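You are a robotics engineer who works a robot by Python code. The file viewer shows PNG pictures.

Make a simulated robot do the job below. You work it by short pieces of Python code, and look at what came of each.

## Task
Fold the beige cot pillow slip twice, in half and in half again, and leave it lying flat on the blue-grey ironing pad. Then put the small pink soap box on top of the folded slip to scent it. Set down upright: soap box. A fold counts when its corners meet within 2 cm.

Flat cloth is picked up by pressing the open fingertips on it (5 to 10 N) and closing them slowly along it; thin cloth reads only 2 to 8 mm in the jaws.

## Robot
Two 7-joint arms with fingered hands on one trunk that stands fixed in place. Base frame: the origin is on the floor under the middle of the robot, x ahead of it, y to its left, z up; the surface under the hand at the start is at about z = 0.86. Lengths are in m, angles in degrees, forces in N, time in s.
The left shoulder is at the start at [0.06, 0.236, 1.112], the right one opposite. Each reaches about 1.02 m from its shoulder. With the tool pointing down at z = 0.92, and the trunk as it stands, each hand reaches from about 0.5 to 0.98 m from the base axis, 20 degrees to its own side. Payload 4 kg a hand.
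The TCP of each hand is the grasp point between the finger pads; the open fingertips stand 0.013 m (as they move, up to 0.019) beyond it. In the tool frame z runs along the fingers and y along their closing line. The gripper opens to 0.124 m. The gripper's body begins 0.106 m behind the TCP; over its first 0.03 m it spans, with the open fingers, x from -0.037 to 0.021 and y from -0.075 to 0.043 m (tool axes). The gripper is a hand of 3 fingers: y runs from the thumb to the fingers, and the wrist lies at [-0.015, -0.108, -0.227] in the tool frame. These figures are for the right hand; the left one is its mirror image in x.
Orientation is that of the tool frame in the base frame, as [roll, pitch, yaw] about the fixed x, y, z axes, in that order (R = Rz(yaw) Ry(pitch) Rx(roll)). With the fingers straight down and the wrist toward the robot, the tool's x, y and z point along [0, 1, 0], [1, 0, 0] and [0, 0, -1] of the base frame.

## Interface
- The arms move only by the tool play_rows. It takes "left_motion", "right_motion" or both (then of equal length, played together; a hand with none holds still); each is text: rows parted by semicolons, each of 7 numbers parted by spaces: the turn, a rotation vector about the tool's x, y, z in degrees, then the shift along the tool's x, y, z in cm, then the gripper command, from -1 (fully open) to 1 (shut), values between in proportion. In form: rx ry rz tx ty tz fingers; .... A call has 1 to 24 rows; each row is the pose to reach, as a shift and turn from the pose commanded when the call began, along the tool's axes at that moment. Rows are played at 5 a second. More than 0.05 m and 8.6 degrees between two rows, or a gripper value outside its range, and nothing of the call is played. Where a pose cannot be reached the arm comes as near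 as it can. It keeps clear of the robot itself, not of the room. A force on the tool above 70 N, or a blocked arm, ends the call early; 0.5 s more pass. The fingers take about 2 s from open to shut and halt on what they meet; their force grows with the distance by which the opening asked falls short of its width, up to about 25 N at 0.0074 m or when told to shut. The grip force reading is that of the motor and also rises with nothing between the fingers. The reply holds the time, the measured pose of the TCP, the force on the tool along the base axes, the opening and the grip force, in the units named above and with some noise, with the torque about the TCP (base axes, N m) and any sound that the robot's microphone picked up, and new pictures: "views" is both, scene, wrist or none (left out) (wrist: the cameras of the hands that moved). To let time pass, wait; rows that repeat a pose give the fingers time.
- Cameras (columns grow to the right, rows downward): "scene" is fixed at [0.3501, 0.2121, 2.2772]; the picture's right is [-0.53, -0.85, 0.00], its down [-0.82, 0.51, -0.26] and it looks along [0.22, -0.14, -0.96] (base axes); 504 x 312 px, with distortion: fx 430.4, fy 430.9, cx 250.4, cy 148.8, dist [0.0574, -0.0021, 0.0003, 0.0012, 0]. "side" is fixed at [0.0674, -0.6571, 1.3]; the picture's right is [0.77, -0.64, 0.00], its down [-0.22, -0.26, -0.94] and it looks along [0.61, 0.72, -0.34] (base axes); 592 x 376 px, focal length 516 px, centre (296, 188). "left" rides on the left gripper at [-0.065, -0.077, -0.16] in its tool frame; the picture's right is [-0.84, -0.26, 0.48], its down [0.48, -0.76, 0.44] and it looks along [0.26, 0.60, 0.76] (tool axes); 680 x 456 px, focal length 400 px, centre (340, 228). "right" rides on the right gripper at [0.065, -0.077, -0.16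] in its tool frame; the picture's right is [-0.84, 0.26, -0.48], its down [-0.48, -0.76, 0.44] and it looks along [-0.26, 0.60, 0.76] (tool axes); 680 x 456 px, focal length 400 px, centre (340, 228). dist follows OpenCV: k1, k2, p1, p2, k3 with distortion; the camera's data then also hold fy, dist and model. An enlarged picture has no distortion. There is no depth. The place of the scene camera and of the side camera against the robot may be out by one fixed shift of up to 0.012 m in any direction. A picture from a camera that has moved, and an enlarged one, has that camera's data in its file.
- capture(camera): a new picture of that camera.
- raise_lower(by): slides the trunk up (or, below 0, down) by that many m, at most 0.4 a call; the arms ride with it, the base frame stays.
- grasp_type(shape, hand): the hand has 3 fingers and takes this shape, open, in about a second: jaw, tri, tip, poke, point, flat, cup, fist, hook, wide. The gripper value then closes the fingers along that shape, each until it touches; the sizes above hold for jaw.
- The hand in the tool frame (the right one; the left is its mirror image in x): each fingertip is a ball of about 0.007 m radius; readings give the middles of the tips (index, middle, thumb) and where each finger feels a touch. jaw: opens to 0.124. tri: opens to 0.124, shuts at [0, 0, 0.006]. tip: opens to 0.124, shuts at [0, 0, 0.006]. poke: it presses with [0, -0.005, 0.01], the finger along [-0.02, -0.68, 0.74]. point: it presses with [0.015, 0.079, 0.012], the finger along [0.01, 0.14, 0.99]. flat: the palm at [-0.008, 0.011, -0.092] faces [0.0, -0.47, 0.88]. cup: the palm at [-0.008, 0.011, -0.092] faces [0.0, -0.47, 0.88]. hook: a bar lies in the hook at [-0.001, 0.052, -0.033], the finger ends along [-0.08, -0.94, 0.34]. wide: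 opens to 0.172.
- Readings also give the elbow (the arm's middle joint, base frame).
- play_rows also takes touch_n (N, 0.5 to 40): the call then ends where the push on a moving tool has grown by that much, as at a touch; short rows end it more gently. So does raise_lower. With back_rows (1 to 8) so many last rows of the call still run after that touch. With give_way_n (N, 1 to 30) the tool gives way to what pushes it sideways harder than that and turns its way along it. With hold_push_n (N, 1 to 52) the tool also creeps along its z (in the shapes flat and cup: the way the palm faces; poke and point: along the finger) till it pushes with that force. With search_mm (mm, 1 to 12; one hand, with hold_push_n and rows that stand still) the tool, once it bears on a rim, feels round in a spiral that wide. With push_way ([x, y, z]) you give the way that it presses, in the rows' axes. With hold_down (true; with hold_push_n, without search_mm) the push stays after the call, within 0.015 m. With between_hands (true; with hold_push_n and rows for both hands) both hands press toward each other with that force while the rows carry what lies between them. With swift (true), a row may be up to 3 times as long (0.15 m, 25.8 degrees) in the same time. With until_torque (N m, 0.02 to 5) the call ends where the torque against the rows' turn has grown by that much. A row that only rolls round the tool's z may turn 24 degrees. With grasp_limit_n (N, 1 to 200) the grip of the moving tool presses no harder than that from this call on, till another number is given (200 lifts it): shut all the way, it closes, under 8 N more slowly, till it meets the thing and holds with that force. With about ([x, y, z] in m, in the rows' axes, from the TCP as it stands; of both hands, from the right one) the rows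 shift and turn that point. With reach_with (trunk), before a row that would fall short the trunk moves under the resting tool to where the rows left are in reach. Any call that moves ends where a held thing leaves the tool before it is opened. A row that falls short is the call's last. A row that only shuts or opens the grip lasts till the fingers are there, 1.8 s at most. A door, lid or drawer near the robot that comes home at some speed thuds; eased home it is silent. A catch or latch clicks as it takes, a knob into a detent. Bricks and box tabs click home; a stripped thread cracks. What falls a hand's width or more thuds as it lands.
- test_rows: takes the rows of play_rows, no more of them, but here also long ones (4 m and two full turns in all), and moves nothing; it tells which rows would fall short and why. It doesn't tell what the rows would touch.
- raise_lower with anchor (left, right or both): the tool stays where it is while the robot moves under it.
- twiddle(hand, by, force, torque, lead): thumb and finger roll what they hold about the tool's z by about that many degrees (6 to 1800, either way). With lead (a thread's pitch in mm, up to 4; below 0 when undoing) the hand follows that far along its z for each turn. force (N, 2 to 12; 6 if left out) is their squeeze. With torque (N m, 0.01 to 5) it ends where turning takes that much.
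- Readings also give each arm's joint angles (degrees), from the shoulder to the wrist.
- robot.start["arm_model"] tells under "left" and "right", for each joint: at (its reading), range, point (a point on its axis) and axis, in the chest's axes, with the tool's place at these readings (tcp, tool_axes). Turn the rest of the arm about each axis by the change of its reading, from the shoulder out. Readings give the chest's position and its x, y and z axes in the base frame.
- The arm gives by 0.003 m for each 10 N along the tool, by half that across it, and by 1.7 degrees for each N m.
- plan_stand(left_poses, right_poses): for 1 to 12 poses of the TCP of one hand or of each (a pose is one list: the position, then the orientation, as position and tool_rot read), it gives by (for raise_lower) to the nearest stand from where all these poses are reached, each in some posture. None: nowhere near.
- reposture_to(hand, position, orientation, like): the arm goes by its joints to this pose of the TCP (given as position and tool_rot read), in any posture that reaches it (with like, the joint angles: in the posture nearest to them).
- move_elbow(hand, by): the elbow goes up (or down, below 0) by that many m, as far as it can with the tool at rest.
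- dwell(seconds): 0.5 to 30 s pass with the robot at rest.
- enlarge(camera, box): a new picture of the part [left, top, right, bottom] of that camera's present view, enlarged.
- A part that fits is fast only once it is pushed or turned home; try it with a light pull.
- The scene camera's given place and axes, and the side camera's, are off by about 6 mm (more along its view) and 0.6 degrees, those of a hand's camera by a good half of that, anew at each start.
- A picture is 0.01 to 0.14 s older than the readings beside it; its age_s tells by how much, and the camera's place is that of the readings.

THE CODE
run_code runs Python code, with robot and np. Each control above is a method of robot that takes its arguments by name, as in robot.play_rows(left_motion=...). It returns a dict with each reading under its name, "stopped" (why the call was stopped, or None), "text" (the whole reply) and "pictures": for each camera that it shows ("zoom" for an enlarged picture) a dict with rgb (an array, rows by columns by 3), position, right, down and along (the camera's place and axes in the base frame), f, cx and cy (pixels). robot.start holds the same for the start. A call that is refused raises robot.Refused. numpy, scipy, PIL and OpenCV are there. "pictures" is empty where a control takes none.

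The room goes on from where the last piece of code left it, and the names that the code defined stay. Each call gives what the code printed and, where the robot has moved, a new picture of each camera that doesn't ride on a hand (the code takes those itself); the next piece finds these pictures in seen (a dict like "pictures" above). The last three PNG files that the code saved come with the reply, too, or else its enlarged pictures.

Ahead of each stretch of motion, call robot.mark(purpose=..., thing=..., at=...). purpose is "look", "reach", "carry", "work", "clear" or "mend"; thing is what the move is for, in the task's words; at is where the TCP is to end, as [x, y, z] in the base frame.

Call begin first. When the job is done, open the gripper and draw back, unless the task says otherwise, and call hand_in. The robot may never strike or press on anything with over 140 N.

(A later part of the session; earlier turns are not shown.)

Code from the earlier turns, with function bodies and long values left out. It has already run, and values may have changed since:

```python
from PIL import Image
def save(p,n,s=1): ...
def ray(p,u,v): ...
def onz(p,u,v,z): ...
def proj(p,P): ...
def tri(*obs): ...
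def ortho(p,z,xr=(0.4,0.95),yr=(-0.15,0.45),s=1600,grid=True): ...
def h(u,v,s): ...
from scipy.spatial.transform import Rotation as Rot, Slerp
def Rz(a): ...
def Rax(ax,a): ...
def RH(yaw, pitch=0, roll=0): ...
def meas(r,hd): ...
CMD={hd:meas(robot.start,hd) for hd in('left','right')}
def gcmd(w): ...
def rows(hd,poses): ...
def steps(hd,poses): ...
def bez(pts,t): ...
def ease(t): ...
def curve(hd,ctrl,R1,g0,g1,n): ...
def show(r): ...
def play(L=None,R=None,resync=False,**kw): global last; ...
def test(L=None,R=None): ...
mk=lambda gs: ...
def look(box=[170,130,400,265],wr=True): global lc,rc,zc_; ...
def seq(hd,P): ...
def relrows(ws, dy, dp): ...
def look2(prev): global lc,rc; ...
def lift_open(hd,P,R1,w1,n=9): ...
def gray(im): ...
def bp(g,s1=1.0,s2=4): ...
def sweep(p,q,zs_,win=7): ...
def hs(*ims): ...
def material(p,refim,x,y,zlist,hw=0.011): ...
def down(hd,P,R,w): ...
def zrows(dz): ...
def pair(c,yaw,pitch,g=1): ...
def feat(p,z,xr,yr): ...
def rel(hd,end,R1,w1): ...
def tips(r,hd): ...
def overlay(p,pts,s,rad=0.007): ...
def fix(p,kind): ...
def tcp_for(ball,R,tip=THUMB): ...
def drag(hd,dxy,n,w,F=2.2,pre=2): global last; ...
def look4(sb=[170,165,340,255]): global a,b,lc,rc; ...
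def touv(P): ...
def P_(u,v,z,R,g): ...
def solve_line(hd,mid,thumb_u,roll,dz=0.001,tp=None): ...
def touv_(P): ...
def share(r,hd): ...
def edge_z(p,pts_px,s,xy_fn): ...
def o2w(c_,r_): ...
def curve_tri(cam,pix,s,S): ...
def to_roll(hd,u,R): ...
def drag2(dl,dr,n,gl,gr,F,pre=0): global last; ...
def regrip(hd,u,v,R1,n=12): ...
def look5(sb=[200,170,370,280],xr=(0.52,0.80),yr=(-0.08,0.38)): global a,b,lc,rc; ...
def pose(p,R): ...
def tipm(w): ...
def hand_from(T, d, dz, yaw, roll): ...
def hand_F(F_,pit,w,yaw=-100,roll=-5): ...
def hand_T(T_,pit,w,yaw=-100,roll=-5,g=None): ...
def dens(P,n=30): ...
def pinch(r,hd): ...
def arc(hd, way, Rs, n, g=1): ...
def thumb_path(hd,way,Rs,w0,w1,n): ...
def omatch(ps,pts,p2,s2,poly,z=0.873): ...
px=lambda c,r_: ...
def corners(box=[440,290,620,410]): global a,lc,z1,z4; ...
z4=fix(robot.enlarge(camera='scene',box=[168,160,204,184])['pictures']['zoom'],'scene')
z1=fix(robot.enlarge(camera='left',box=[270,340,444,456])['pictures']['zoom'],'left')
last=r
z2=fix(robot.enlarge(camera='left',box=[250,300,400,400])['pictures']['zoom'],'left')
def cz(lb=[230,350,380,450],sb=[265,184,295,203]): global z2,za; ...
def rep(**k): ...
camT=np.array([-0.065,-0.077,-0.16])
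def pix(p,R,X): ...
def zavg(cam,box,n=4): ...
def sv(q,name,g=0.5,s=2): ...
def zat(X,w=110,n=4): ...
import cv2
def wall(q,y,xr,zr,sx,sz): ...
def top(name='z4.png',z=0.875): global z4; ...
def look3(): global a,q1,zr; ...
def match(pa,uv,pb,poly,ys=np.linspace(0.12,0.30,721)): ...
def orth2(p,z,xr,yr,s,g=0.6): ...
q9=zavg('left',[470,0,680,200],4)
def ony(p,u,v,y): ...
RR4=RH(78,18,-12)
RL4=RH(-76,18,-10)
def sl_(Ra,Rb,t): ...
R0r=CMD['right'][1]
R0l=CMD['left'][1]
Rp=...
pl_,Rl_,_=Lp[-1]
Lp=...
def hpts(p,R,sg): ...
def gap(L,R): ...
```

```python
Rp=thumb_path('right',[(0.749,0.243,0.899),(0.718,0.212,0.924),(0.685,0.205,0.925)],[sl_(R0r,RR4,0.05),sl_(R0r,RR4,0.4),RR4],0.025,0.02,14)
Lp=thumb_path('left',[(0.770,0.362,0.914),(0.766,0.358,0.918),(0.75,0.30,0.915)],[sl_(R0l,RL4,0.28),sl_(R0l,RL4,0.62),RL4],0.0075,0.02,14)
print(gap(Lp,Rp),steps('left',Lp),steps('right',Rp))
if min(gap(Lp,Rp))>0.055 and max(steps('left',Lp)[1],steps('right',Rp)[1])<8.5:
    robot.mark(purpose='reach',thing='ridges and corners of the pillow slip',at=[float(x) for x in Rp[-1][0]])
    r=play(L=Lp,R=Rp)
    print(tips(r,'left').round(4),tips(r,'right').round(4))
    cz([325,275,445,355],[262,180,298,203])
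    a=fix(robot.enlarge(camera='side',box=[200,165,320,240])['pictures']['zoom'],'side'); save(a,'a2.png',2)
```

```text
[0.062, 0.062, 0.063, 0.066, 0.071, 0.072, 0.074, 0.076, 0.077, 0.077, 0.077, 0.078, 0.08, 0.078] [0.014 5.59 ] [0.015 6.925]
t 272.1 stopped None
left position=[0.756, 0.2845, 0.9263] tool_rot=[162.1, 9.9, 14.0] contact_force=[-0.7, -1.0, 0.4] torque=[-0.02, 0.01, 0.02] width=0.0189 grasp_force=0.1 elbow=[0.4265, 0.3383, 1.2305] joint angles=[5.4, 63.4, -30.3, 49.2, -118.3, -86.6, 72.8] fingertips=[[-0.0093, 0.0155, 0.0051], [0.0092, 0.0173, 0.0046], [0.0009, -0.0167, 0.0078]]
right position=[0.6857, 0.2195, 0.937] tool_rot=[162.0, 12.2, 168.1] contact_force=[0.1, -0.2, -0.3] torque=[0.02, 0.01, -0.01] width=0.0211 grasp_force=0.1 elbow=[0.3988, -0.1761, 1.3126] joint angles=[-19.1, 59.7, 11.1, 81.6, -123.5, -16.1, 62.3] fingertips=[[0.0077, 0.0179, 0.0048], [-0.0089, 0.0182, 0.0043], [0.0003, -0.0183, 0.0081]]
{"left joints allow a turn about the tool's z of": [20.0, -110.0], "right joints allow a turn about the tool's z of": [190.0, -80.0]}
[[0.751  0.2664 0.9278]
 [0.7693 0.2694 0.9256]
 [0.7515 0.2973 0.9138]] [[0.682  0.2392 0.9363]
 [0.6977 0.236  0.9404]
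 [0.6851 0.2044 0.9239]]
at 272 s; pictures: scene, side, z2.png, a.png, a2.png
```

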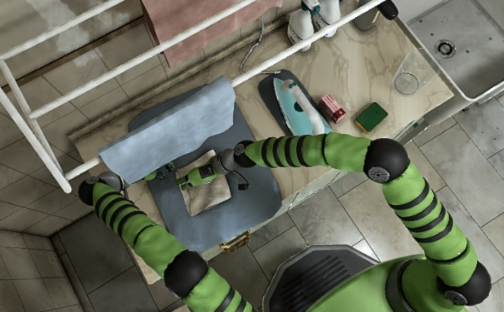

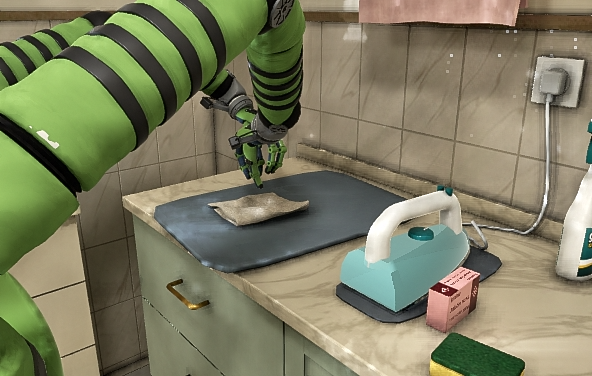

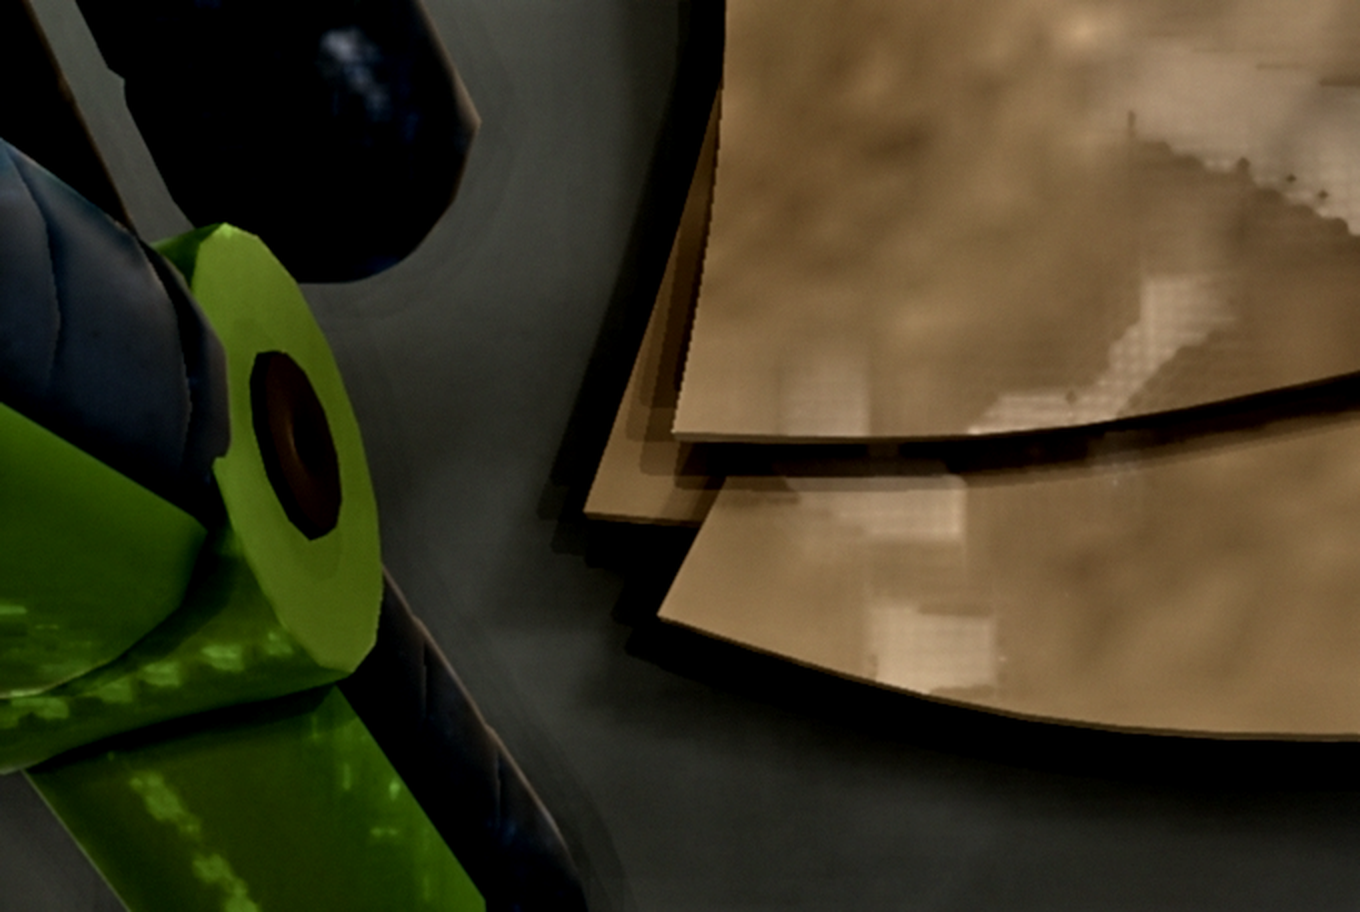

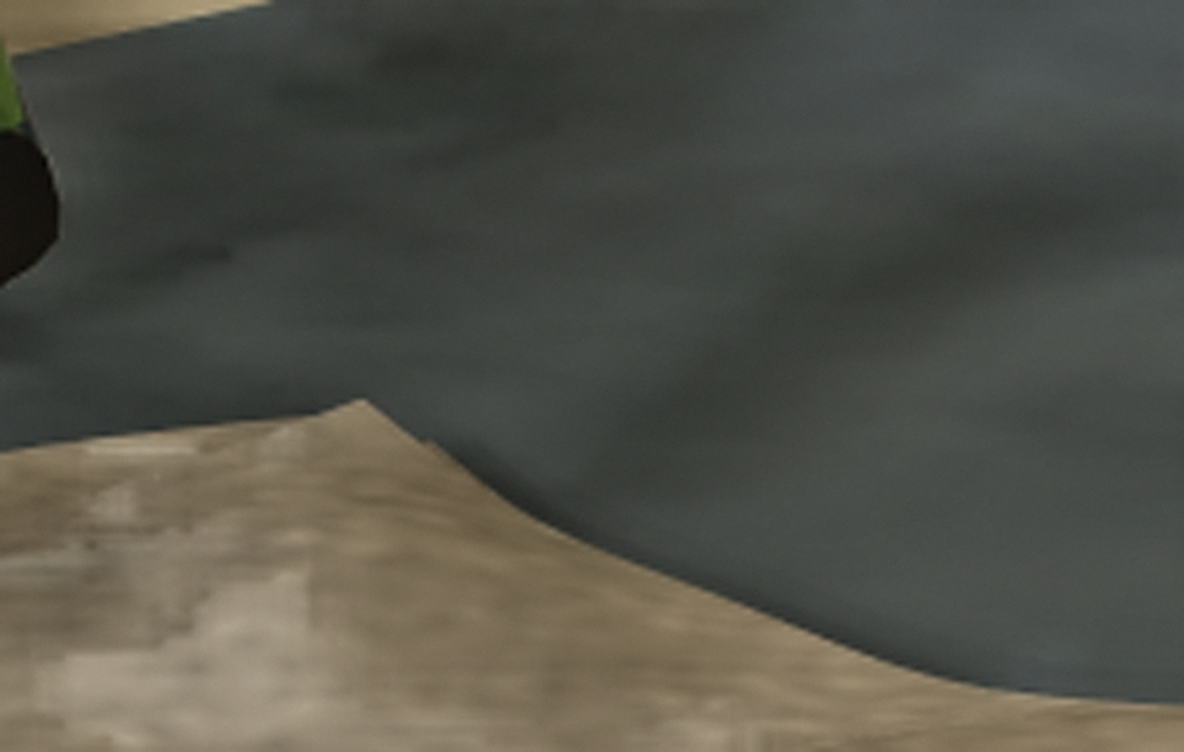

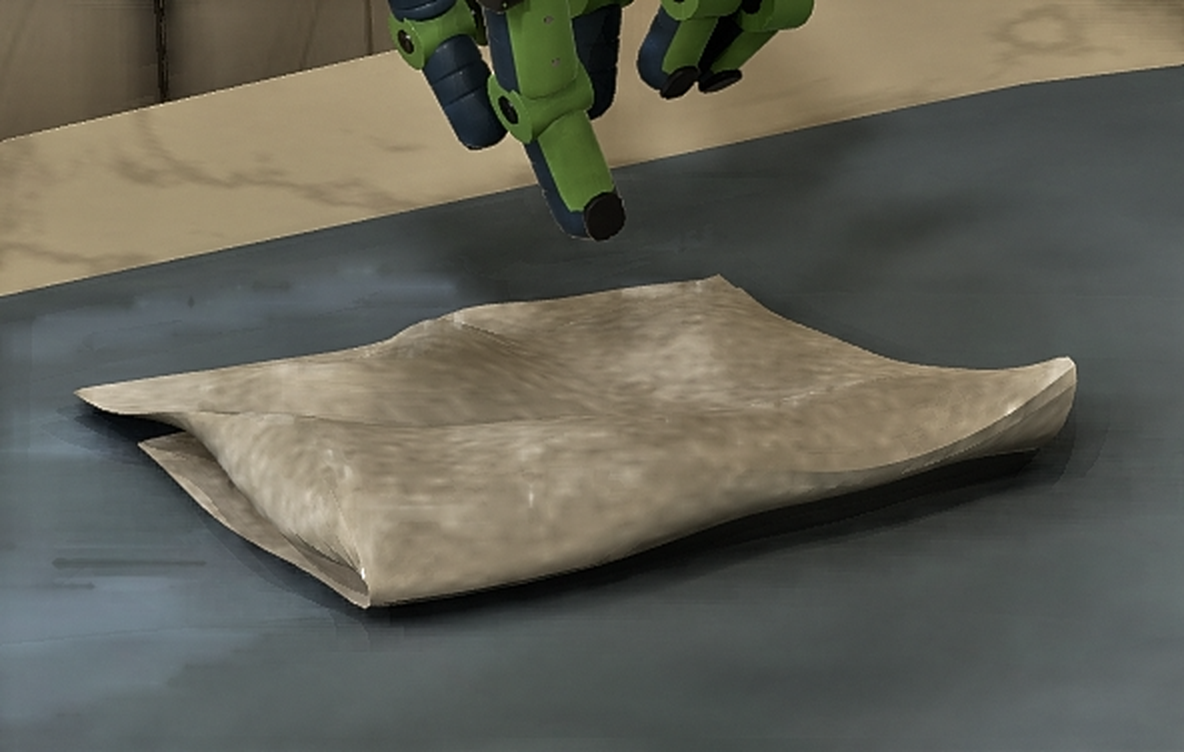

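```python
P_=rep(TL=(586,515,428,441),BR=(674,436,362,400),TR=(659,616,0.876))
print(onz(z2,586/2,515/2,0.874).round(4))
zl2=zavg('left',[330,230,560,384],4)
Image.fromarray(orth2(zl2,0.875,(0.66,0.79),(0.17,0.29),7500)).save('o0.png')
rcq=fix(robot.capture(camera='right')['pictures']['right'],'right'); sv(rcq,'r.png',0.7)
top()
```

```text
TL [0.7607 0.2483 0.8737]
BR [0.7542 0.2478 0.8786]
TR [0.755  0.2573 0.876 ]
TL BR 0.0082
TL TR 0.0109
BR TR 0.0099
[0.7602 0.2488 0.874 ]
at 272 s; pictures: o0.png, r.png, z4.png
```

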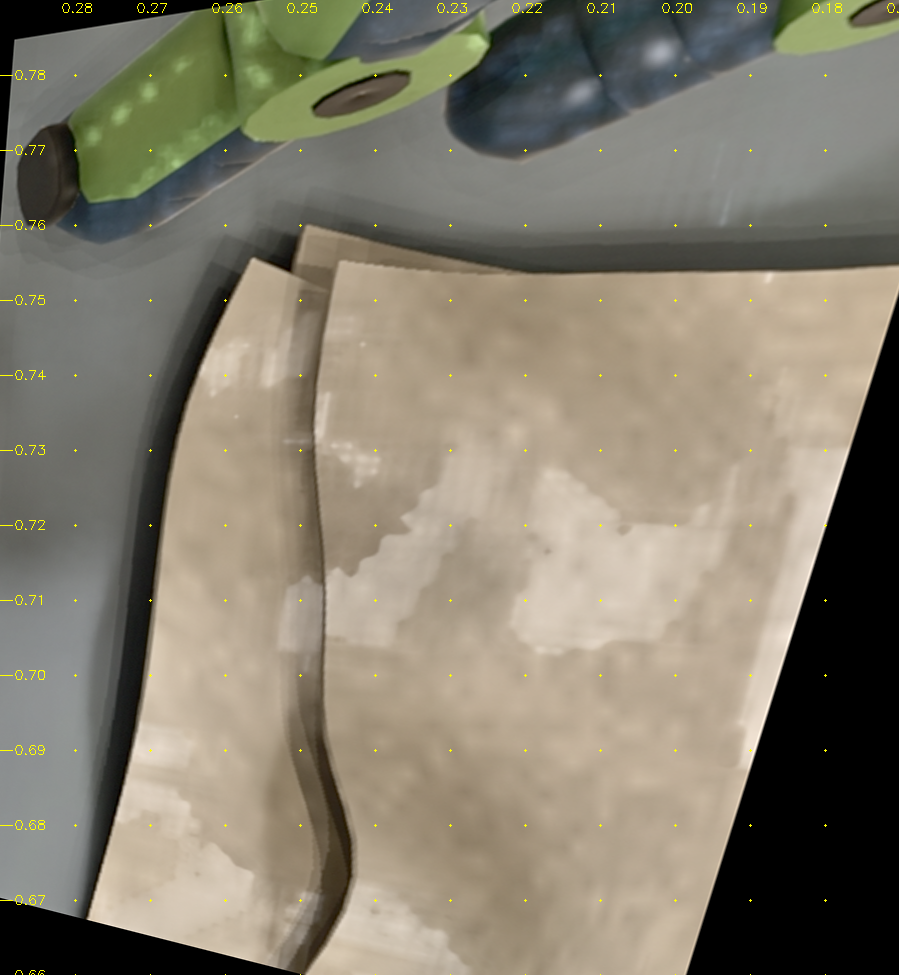

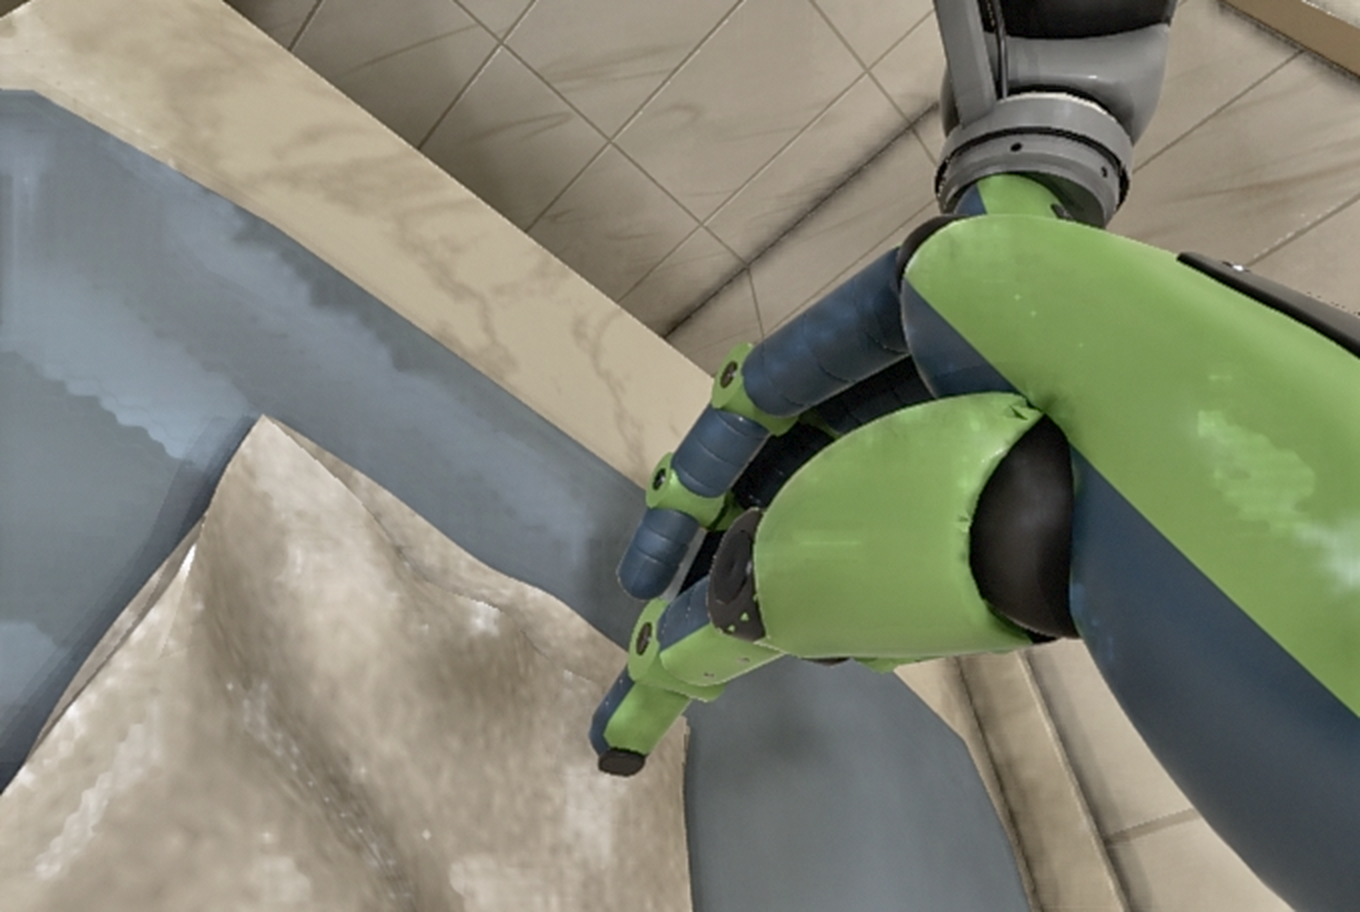

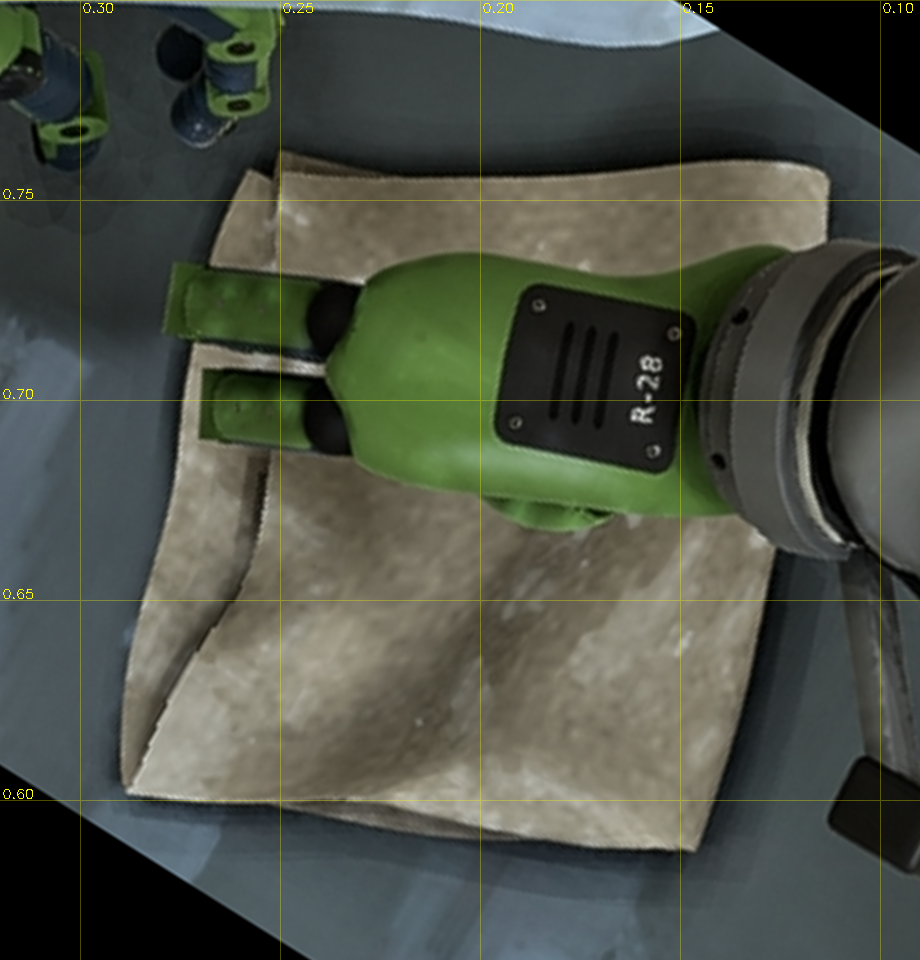

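```python
c=proj(fix(robot.capture(camera='left')['pictures']['left'],'left'),[0.754,0.245,0.875]); print(c)
zl3=zavg('left',[int(c[0])-30,int(c[1])-28,int(c[0])+42,int(c[1])+20],16)
im=zl3['rgb']; sv(zl3,'z1.png',0.6)
L_=np.log(im.mean(2)+2); gx=cv2.Sobel(cv2.GaussianBlur(L_,(0,0),1.2),cv2.CV_64F,1,0); gy=cv2.Sobel(cv2.GaussianBlur(L_,(0,0),1.2),cv2.CV_64F,0,1)
g=(np.hypot(gx,gy)*1500).clip(0,255).astype(np.uint8); Image.fromarray(g).resize((1360,912),Image.LANCZOS).save('z2.png')
Image.fromarray(orth2(z1,0.874,(0.745,0.785),(0.215,0.265),20000)).save('o0.png')
```

```text
[386.22366375 312.64928888]
at 272 s; pictures: z1.png, z2.png, o0.png
```

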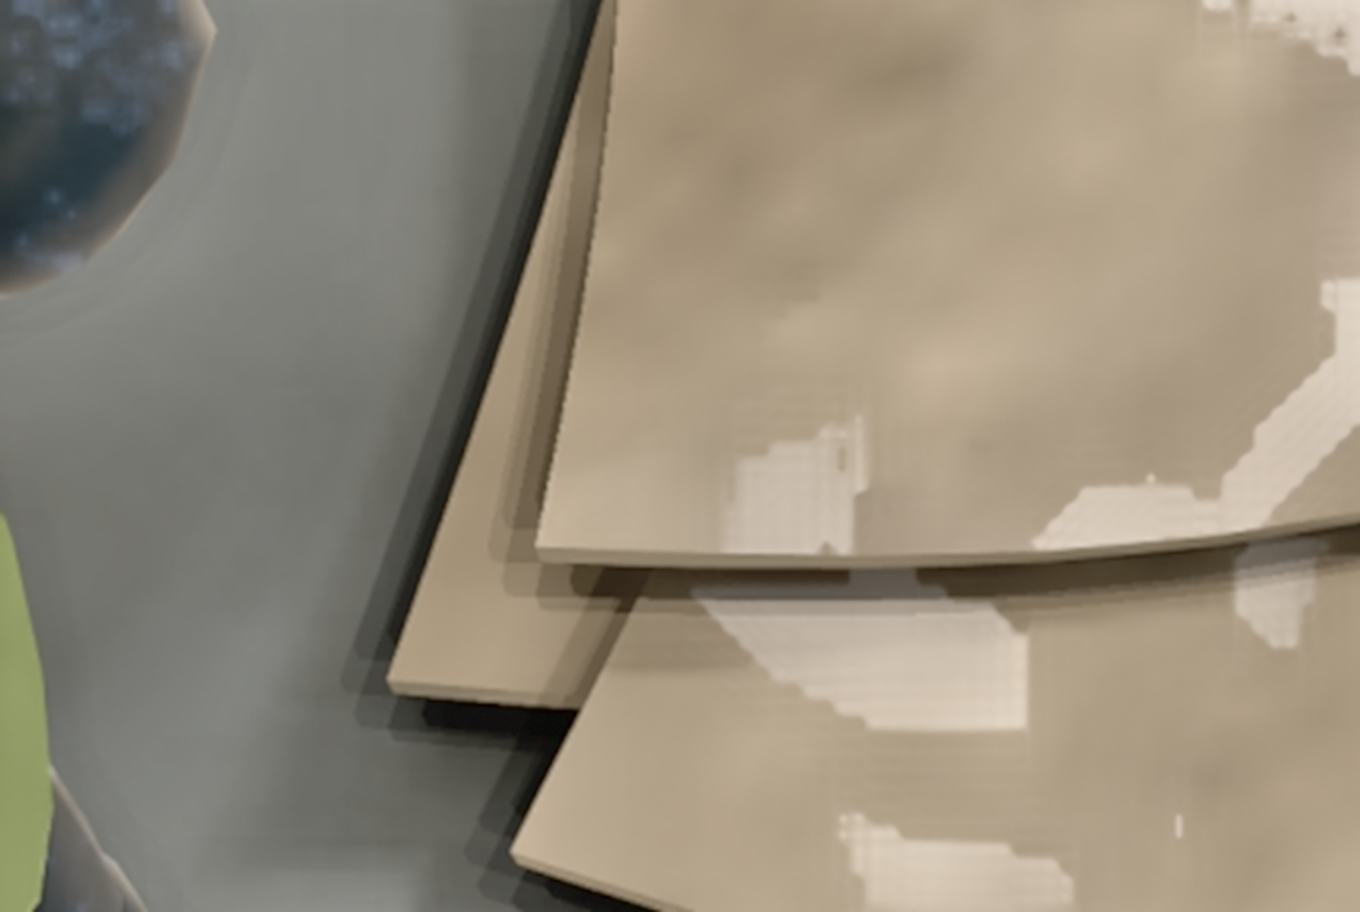

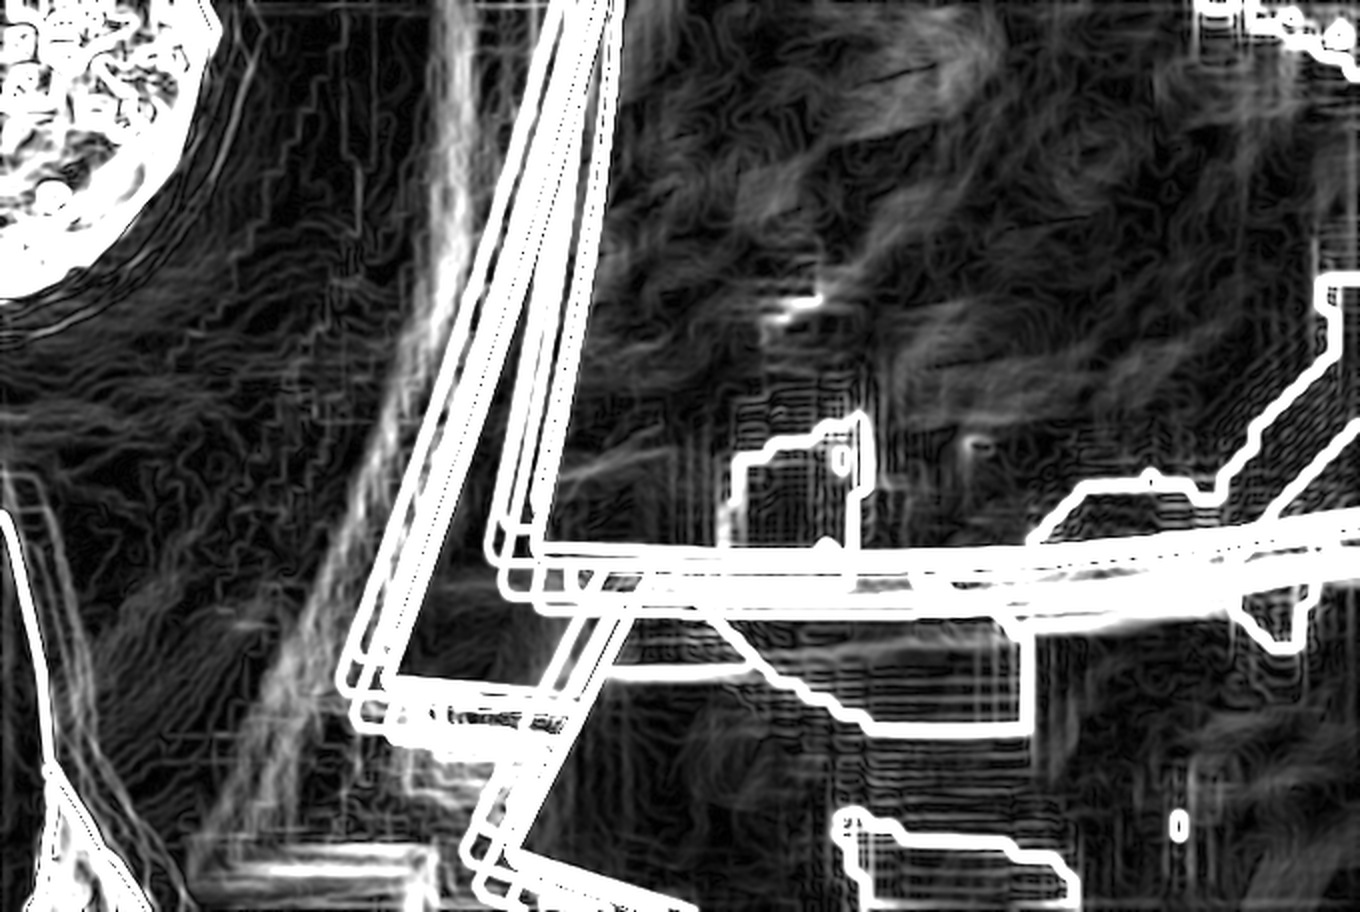

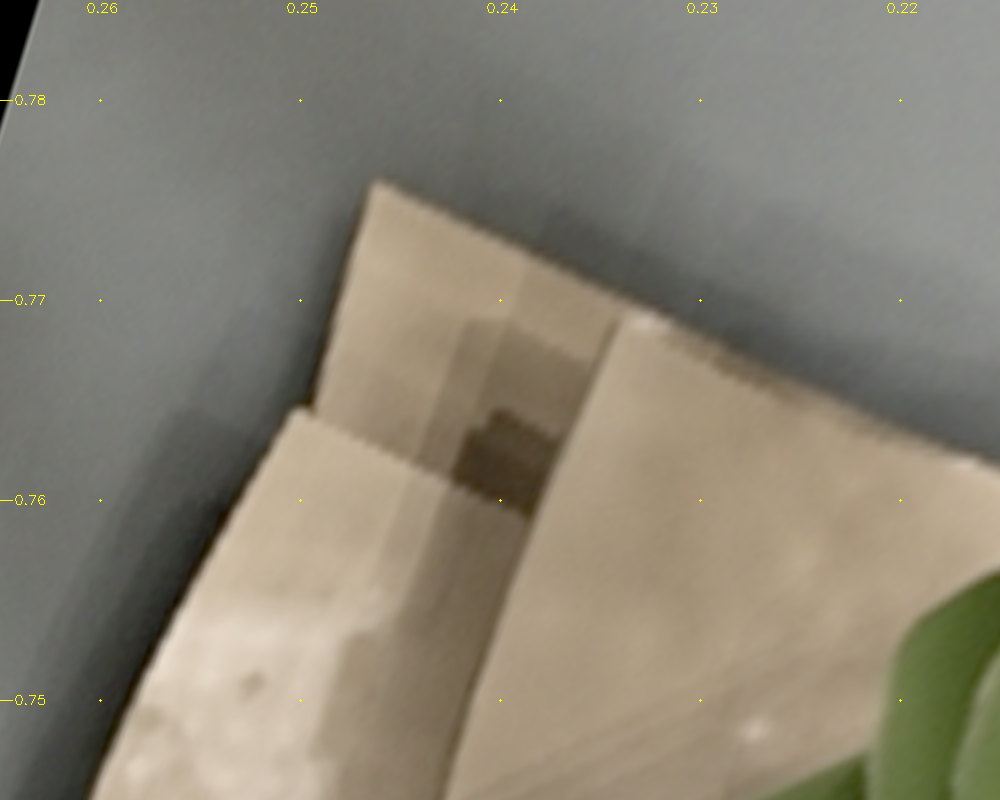

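```python
vl=zavg('left',[360,130,680,345],6); vr=zavg('right',[0,200,380,456],6); vs=zavg('side',[200,180,320,240],8); vt=zavg('scene',[160,145,250,220],8)
sv(vl,'z1.png',0.7)
S=1500; xr_=(0.57,0.77); yr_=(0.10,0.30)
xs=xr_[1]-np.arange(int(0.2*S))/S; ys=yr_[1]-np.arange(int(0.2*S))/S; Xg,Yg=np.meshgrid(xs,ys,indexing='ij')
def warp(p,z,off=(0,0)):
    uv=proj(p,np.stack([Xg+off[0],Yg+off[1],np.full_like(Xg,z)],-1)).astype(np.float32)
    g=np.log(np.array(p['rgb'],np.float32).mean(2)+3); w=cv2.remap(g,uv[...,0],uv[...,1],cv2.INTER_LINEAR,borderValue=0)
    w=cv2.GaussianBlur(w,(0,0),1.0)-cv2.GaussianBlur(w,(0,0),4); return np.clip(w,-0.025,0.025)
def ncc(a_,b_,s=9):
    G=lambda t: cv2.GaussianBlur(t,(0,0),s); return G(a_*b_)/np.sqrt(G(a_*a_)*G(b_*b_)+1e-12)
zs_=np.arange(0.870,0.902,0.001)
C=np.array([ncc(warp(vl,z),warp(vr,z)) for z in zs_])
Hh=zs_[C.argmax(0)]; Cf=C.max(0)
np.set_printoptions(linewidth=220)
print('y    ',' '.join('%5.3f'%y for y in ys[::15]))
for i in range(0,len(xs),15): print('%5.3f'%xs[i],' '.join(('%5.0f'%((Hh[i,j]-0.8715)*1000) if Cf[i,j]>0.45 else '    .') for j in range(0,len(ys),15)))
```

```text
y     0.300 0.290 0.280 0.270 0.260 0.250 0.240 0.230 0.220 0.210 0.200 0.190 0.180 0.170 0.160 0.150 0.140 0.130 0.120 0.110
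0.770     .     .     .     .     .     .    30    -2     0     0     0     .     .     .     .     .     .     .     .     .
0.760     .     .     .     .     .     .    30    -1    -1     0     0     .     .     .     .     .     .     .     .     .
0.750     .     .     .     .     .     .     .    -1    -1     0     0     .     .     .     .     .     .     .     .     .
0.740     .     .     .     .     .     .     .     .     .     .     .     .     .     .     .     .     .     .     .     .
0.730     .     .     .    -2     .     .     .     .     .     .     .     .     .     .     .     .     .     .     .     .
0.720     .     .     .    -2     0     .     .     .     .     3     2     .     .     .     .     .     .     .     .     .
0.710     .     .    -1     0     1     .     .     .     .     2     1     .     .     .     .     .     .     .     .     .
0.700     .     .     0     0     2     .     .     .     2     1     1     1     .     .     .     .     .     .     .     .
0.690     .     .    -1     0     .     .     .     .     .     2     1     1     .     .     .     .     .     .     .     .
0.680     .     .    -2    -1    18    18     .     .     .     .     1     1     .     .     .     .     .     .     .     .
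0.670    30     .    -2    -2     .     .     .     .     .     .     1     1     .     .     .     .     .     .     .     .
0.660    25    -2    -2    -2     .     .     .     .     .     .     1     1     .     .     .     .     .     .     .     .
0.650     .    -1    -1     .     .     .     .     .     .     2     2     .     .     .     .     .     .     .     .     .
0.640    -1     0     1    11     .     .    10     .     .     2     .     .     .     .     .     .     .     .     .     .
0.630    26     1     1     .     .     .     .     .     .     .     .     .     .     .     .     .     .     .     .     .
0.620    27    30     .     .     .     .     .     .     .     .     .     .     .     .     .     .     .     .     .     .
0.610    30     .     .     .     .     .     .     .     .     .     .    20    20     .     .     .     .     .     .     .
0.600     .     .     .     .     .     .     .     .     .     .     .     .     .     .     .     .     .     .     .     .
0.590     .     .     .     .     .     .     .     .     .     .     .     .     .    30    29    29    29     .     .     .
0.580     .     .     .     .     .     .     .     .     .     .     .     .     .     .    30    29    28     .     .     .
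at 272 s; pictures: z1.png
```

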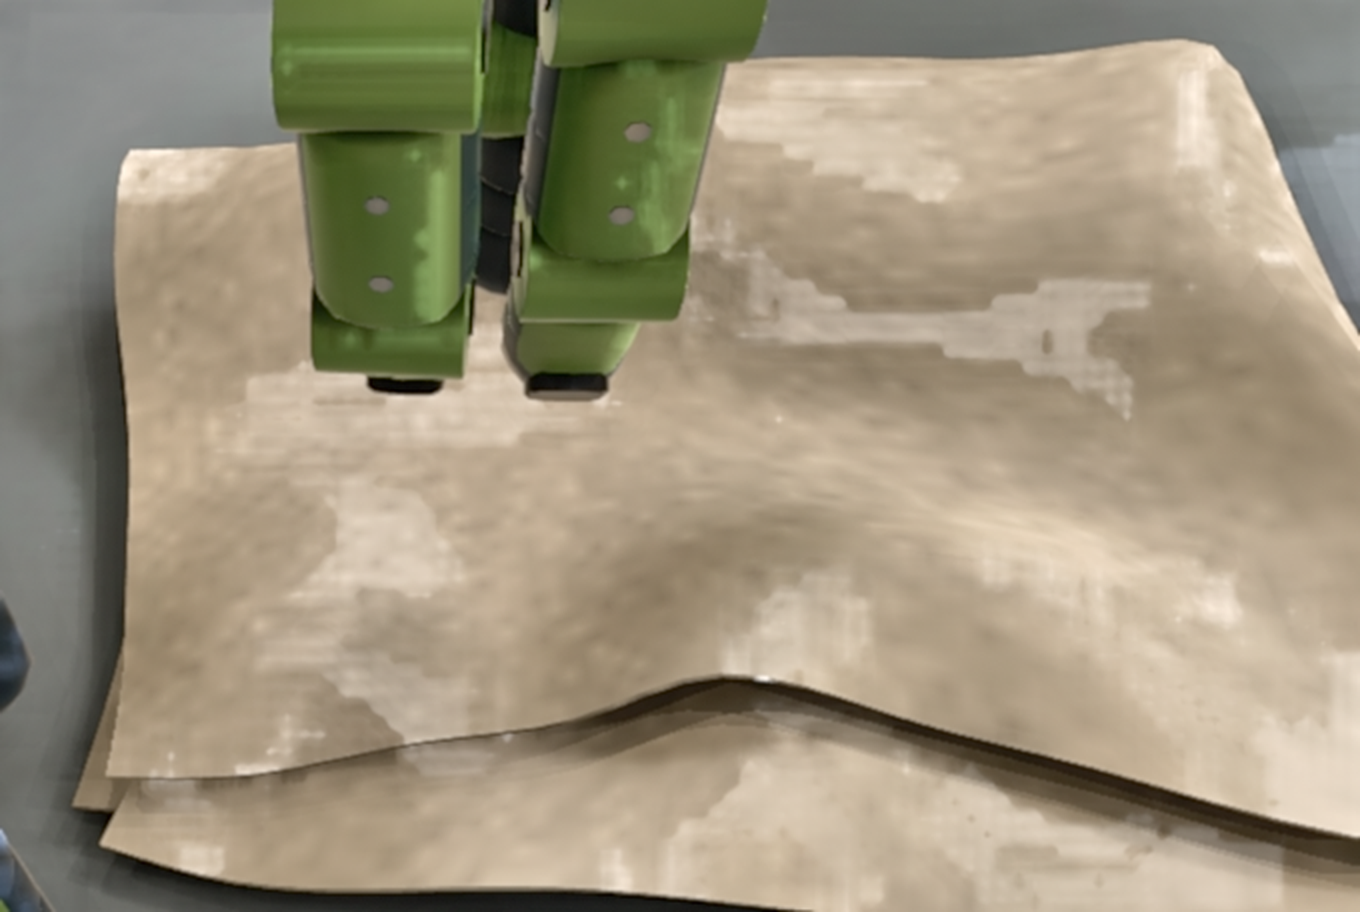

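```python
CMD['right']=meas(last,'right')
Rp=thumb_path('right',[(0.703,0.2075,0.903),(0.71,0.209,0.8865)],[RR4,RR4],0.021,0.021,6)
print(gap([(*CMD['left'],0)]*6,Rp))
robot.mark(purpose='reach',thing='top layers of the folded pillow slip',at=[float(x) for x in Rp[-1][0]])
r=play(R=Rp); print(tips(r,'right').round(4))
robot.mark(purpose='work',thing='folded pillow slip, lining up its corners',at=[float(x) for x in Rp[-1][0]+np.array([0,-0.015,-0.004])])
r=drag('right',(0,-0.015),7,0.021,F=1.6,pre=4)
cz([325,275,445,355],[262,180,298,203])
a=fix(robot.enlarge(camera='side',box=[200,165,320,240])['pictures']['zoom'],'side'); save(a,'a2.png',2)
```

```text
[0.073, 0.066, 0.061, 0.055, 0.052, 0.051]
t 273.7 stopped None
left position=[0.7562, 0.2845, 0.9262] tool_rot=[162.1, 9.9, 14.0] contact_force=[-0.4, -0.1, -0.7] torque=[-0.02, -0.02, 0.01] width=0.0189 grasp_force=0.1 elbow=[0.4265, 0.3383, 1.2305] joint angles=[5.4, 63.4, -30.2, 49.2, -118.2, -86.5, 72.8] fingertips=[[-0.0093, 0.0155, 0.0051], [0.0092, 0.0173, 0.0046], [0.0009, -0.0167, 0.0078]]
right position=[0.7102, 0.221, 0.9007] tool_rot=[162.2, 11.8, 168.2] contact_force=[-0.2, -0.3, 0.7] torque=[-0.03, 0.01, -0.02] width=0.0211 grasp_force=0.1 elbow=[0.4143, -0.1597, 1.2809] joint angles=[-19.1, 65.4, 8.8, 74.7, -123.8, -18.9, 62.2] fingertips=[[0.0077, 0.0179, 0.0048], [-0.0089, 0.0182, 0.0043], [0.0003, -0.0183, 0.0081]]
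{"right joints allow a turn about the tool's z of": [170.0, -60.0]}
[[0.7064 0.2407 0.9   ]
 [0.7222 0.2375 0.904 ]
 [0.7095 0.2059 0.8876]]
t 276.5 stopped None
left position=[0.7562, 0.2846, 0.9261] tool_rot=[162.1, 9.9, 14.0] contact_force=[0.4, 0.0, -0.9] torque=[-0.02, -0.01, 0.02] width=0.0189 grasp_force=0.1 elbow=[0.4265, 0.3383, 1.2305] joint angles=[5.4, 63.4, -30.2, 49.2, -118.2, -86.6, 72.8] fingertips=[[-0.0093, 0.0155, 0.0051], [0.0092, 0.0173, 0.0046], [0.0009, -0.0167, 0.0078]]
right position=[0.7098, 0.2075, 0.8942] tool_rot=[162.2, 11.8, 168.2] contact_force=[-0.2, 0.6, 2.7] torque=[-0.05, -0.04, -0.02] width=0.0211 grasp_force=0.0 elbow=[0.4167, -0.174, 1.2773] joint angles=[-17.0, 64.9, 9.9, 76.5, -123.0, -18.6, 59.6] fingertips=[[0.0077, 0.0179, 0.0048], [-0.0089, 0.0182, 0.0043], [0.0003, -0.0183, 0.0081]]
{"right joints allow a turn about the tool's z of": [180.0, -70.0]}
[[0.706  0.2272 0.8935]
 [0.7218 0.224  0.8975]
 [0.7091 0.1924 0.8811]]
at 276 s; pictures: scene, side, z2.png, a.png, a2.png
```

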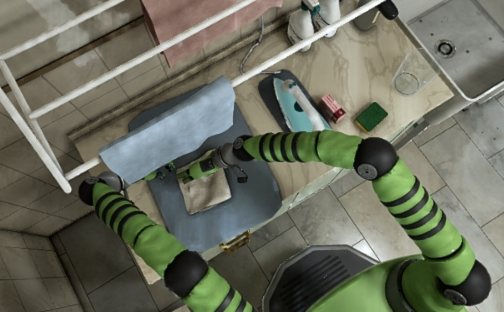

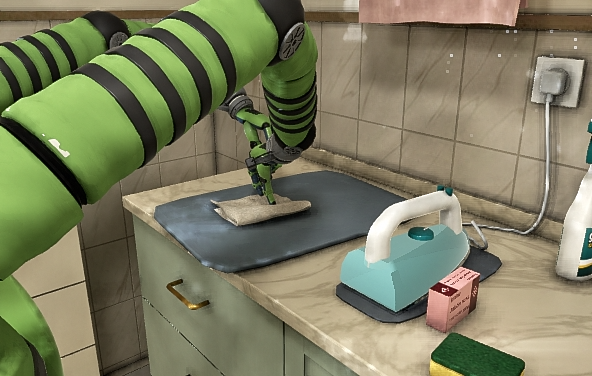

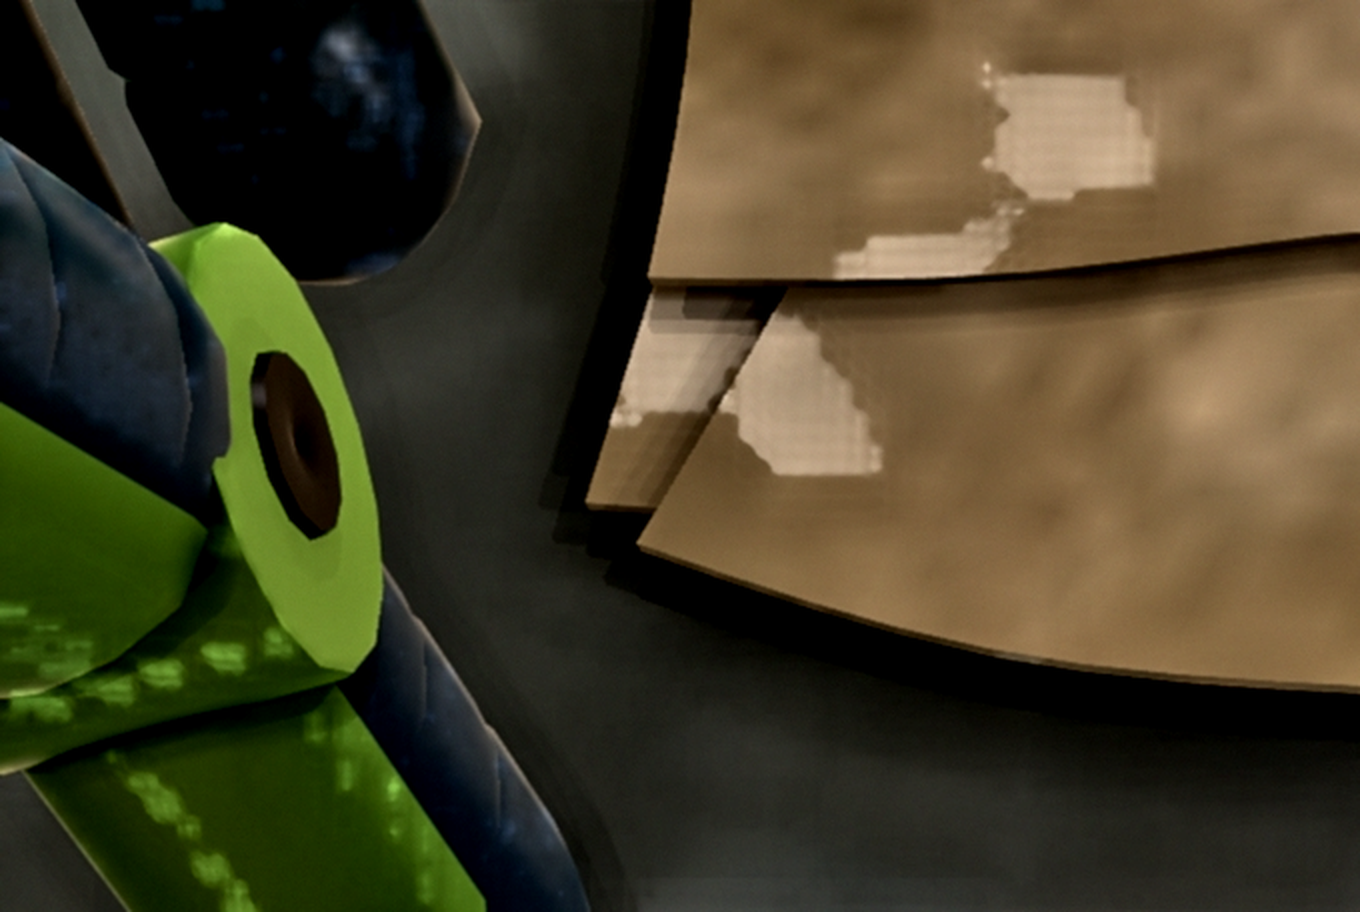

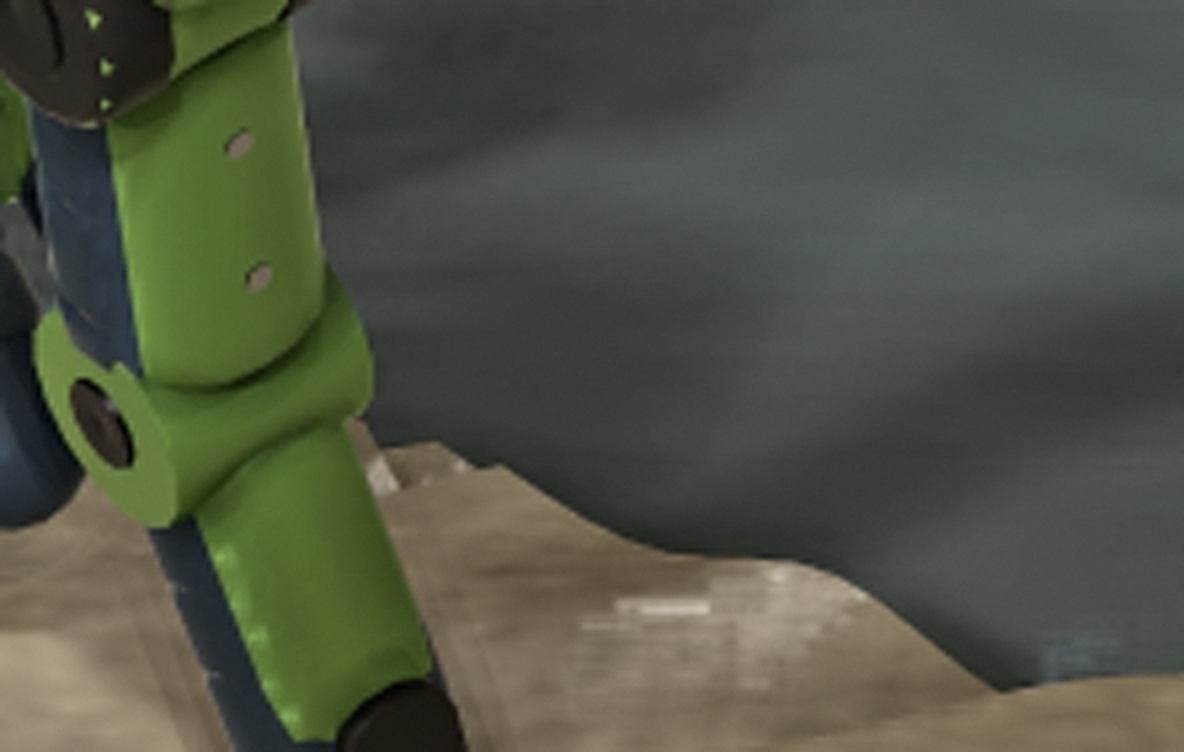

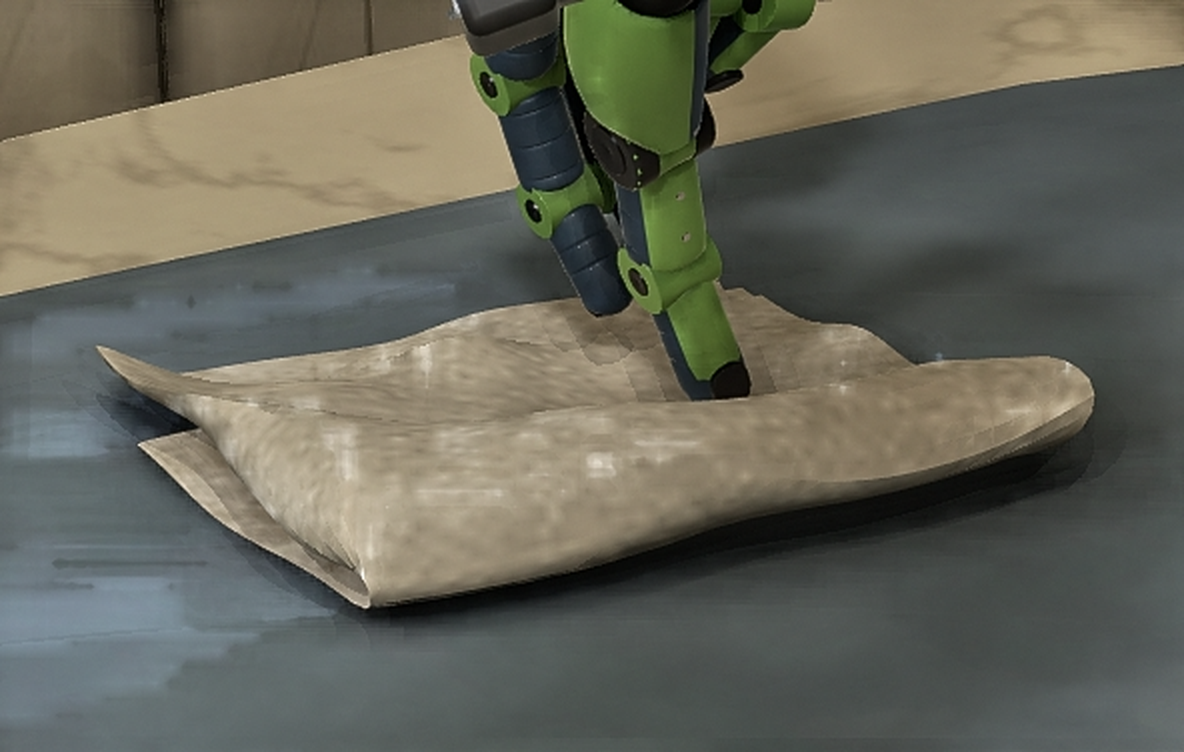

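```python
P_=rep(TL=(587,504,437,442),BR=(650,278,500,465),TR=(637,544,350,416))
top()
s4=z4
vl=zavg('left',[360,160,680,375],4); sv(vl,'z1.png',0.7)
for z in (0.88,0.885,0.89): print('CR',onz(a,97/2,345/2,z).round(4))
```

```text
TL [0.7609 0.2476 0.8737]
BR [0.7571 0.2351 0.8764]
TR [0.7569 0.2524 0.8756]
TL BR 0.0133
TL TR 0.0065
BR TR 0.0172
CR [0.6158 0.2998 0.88  ]
CR [0.6092 0.2883 0.885 ]
CR [0.6026 0.2768 0.89  ]
at 276 s; pictures: z4.png, z1.png
```

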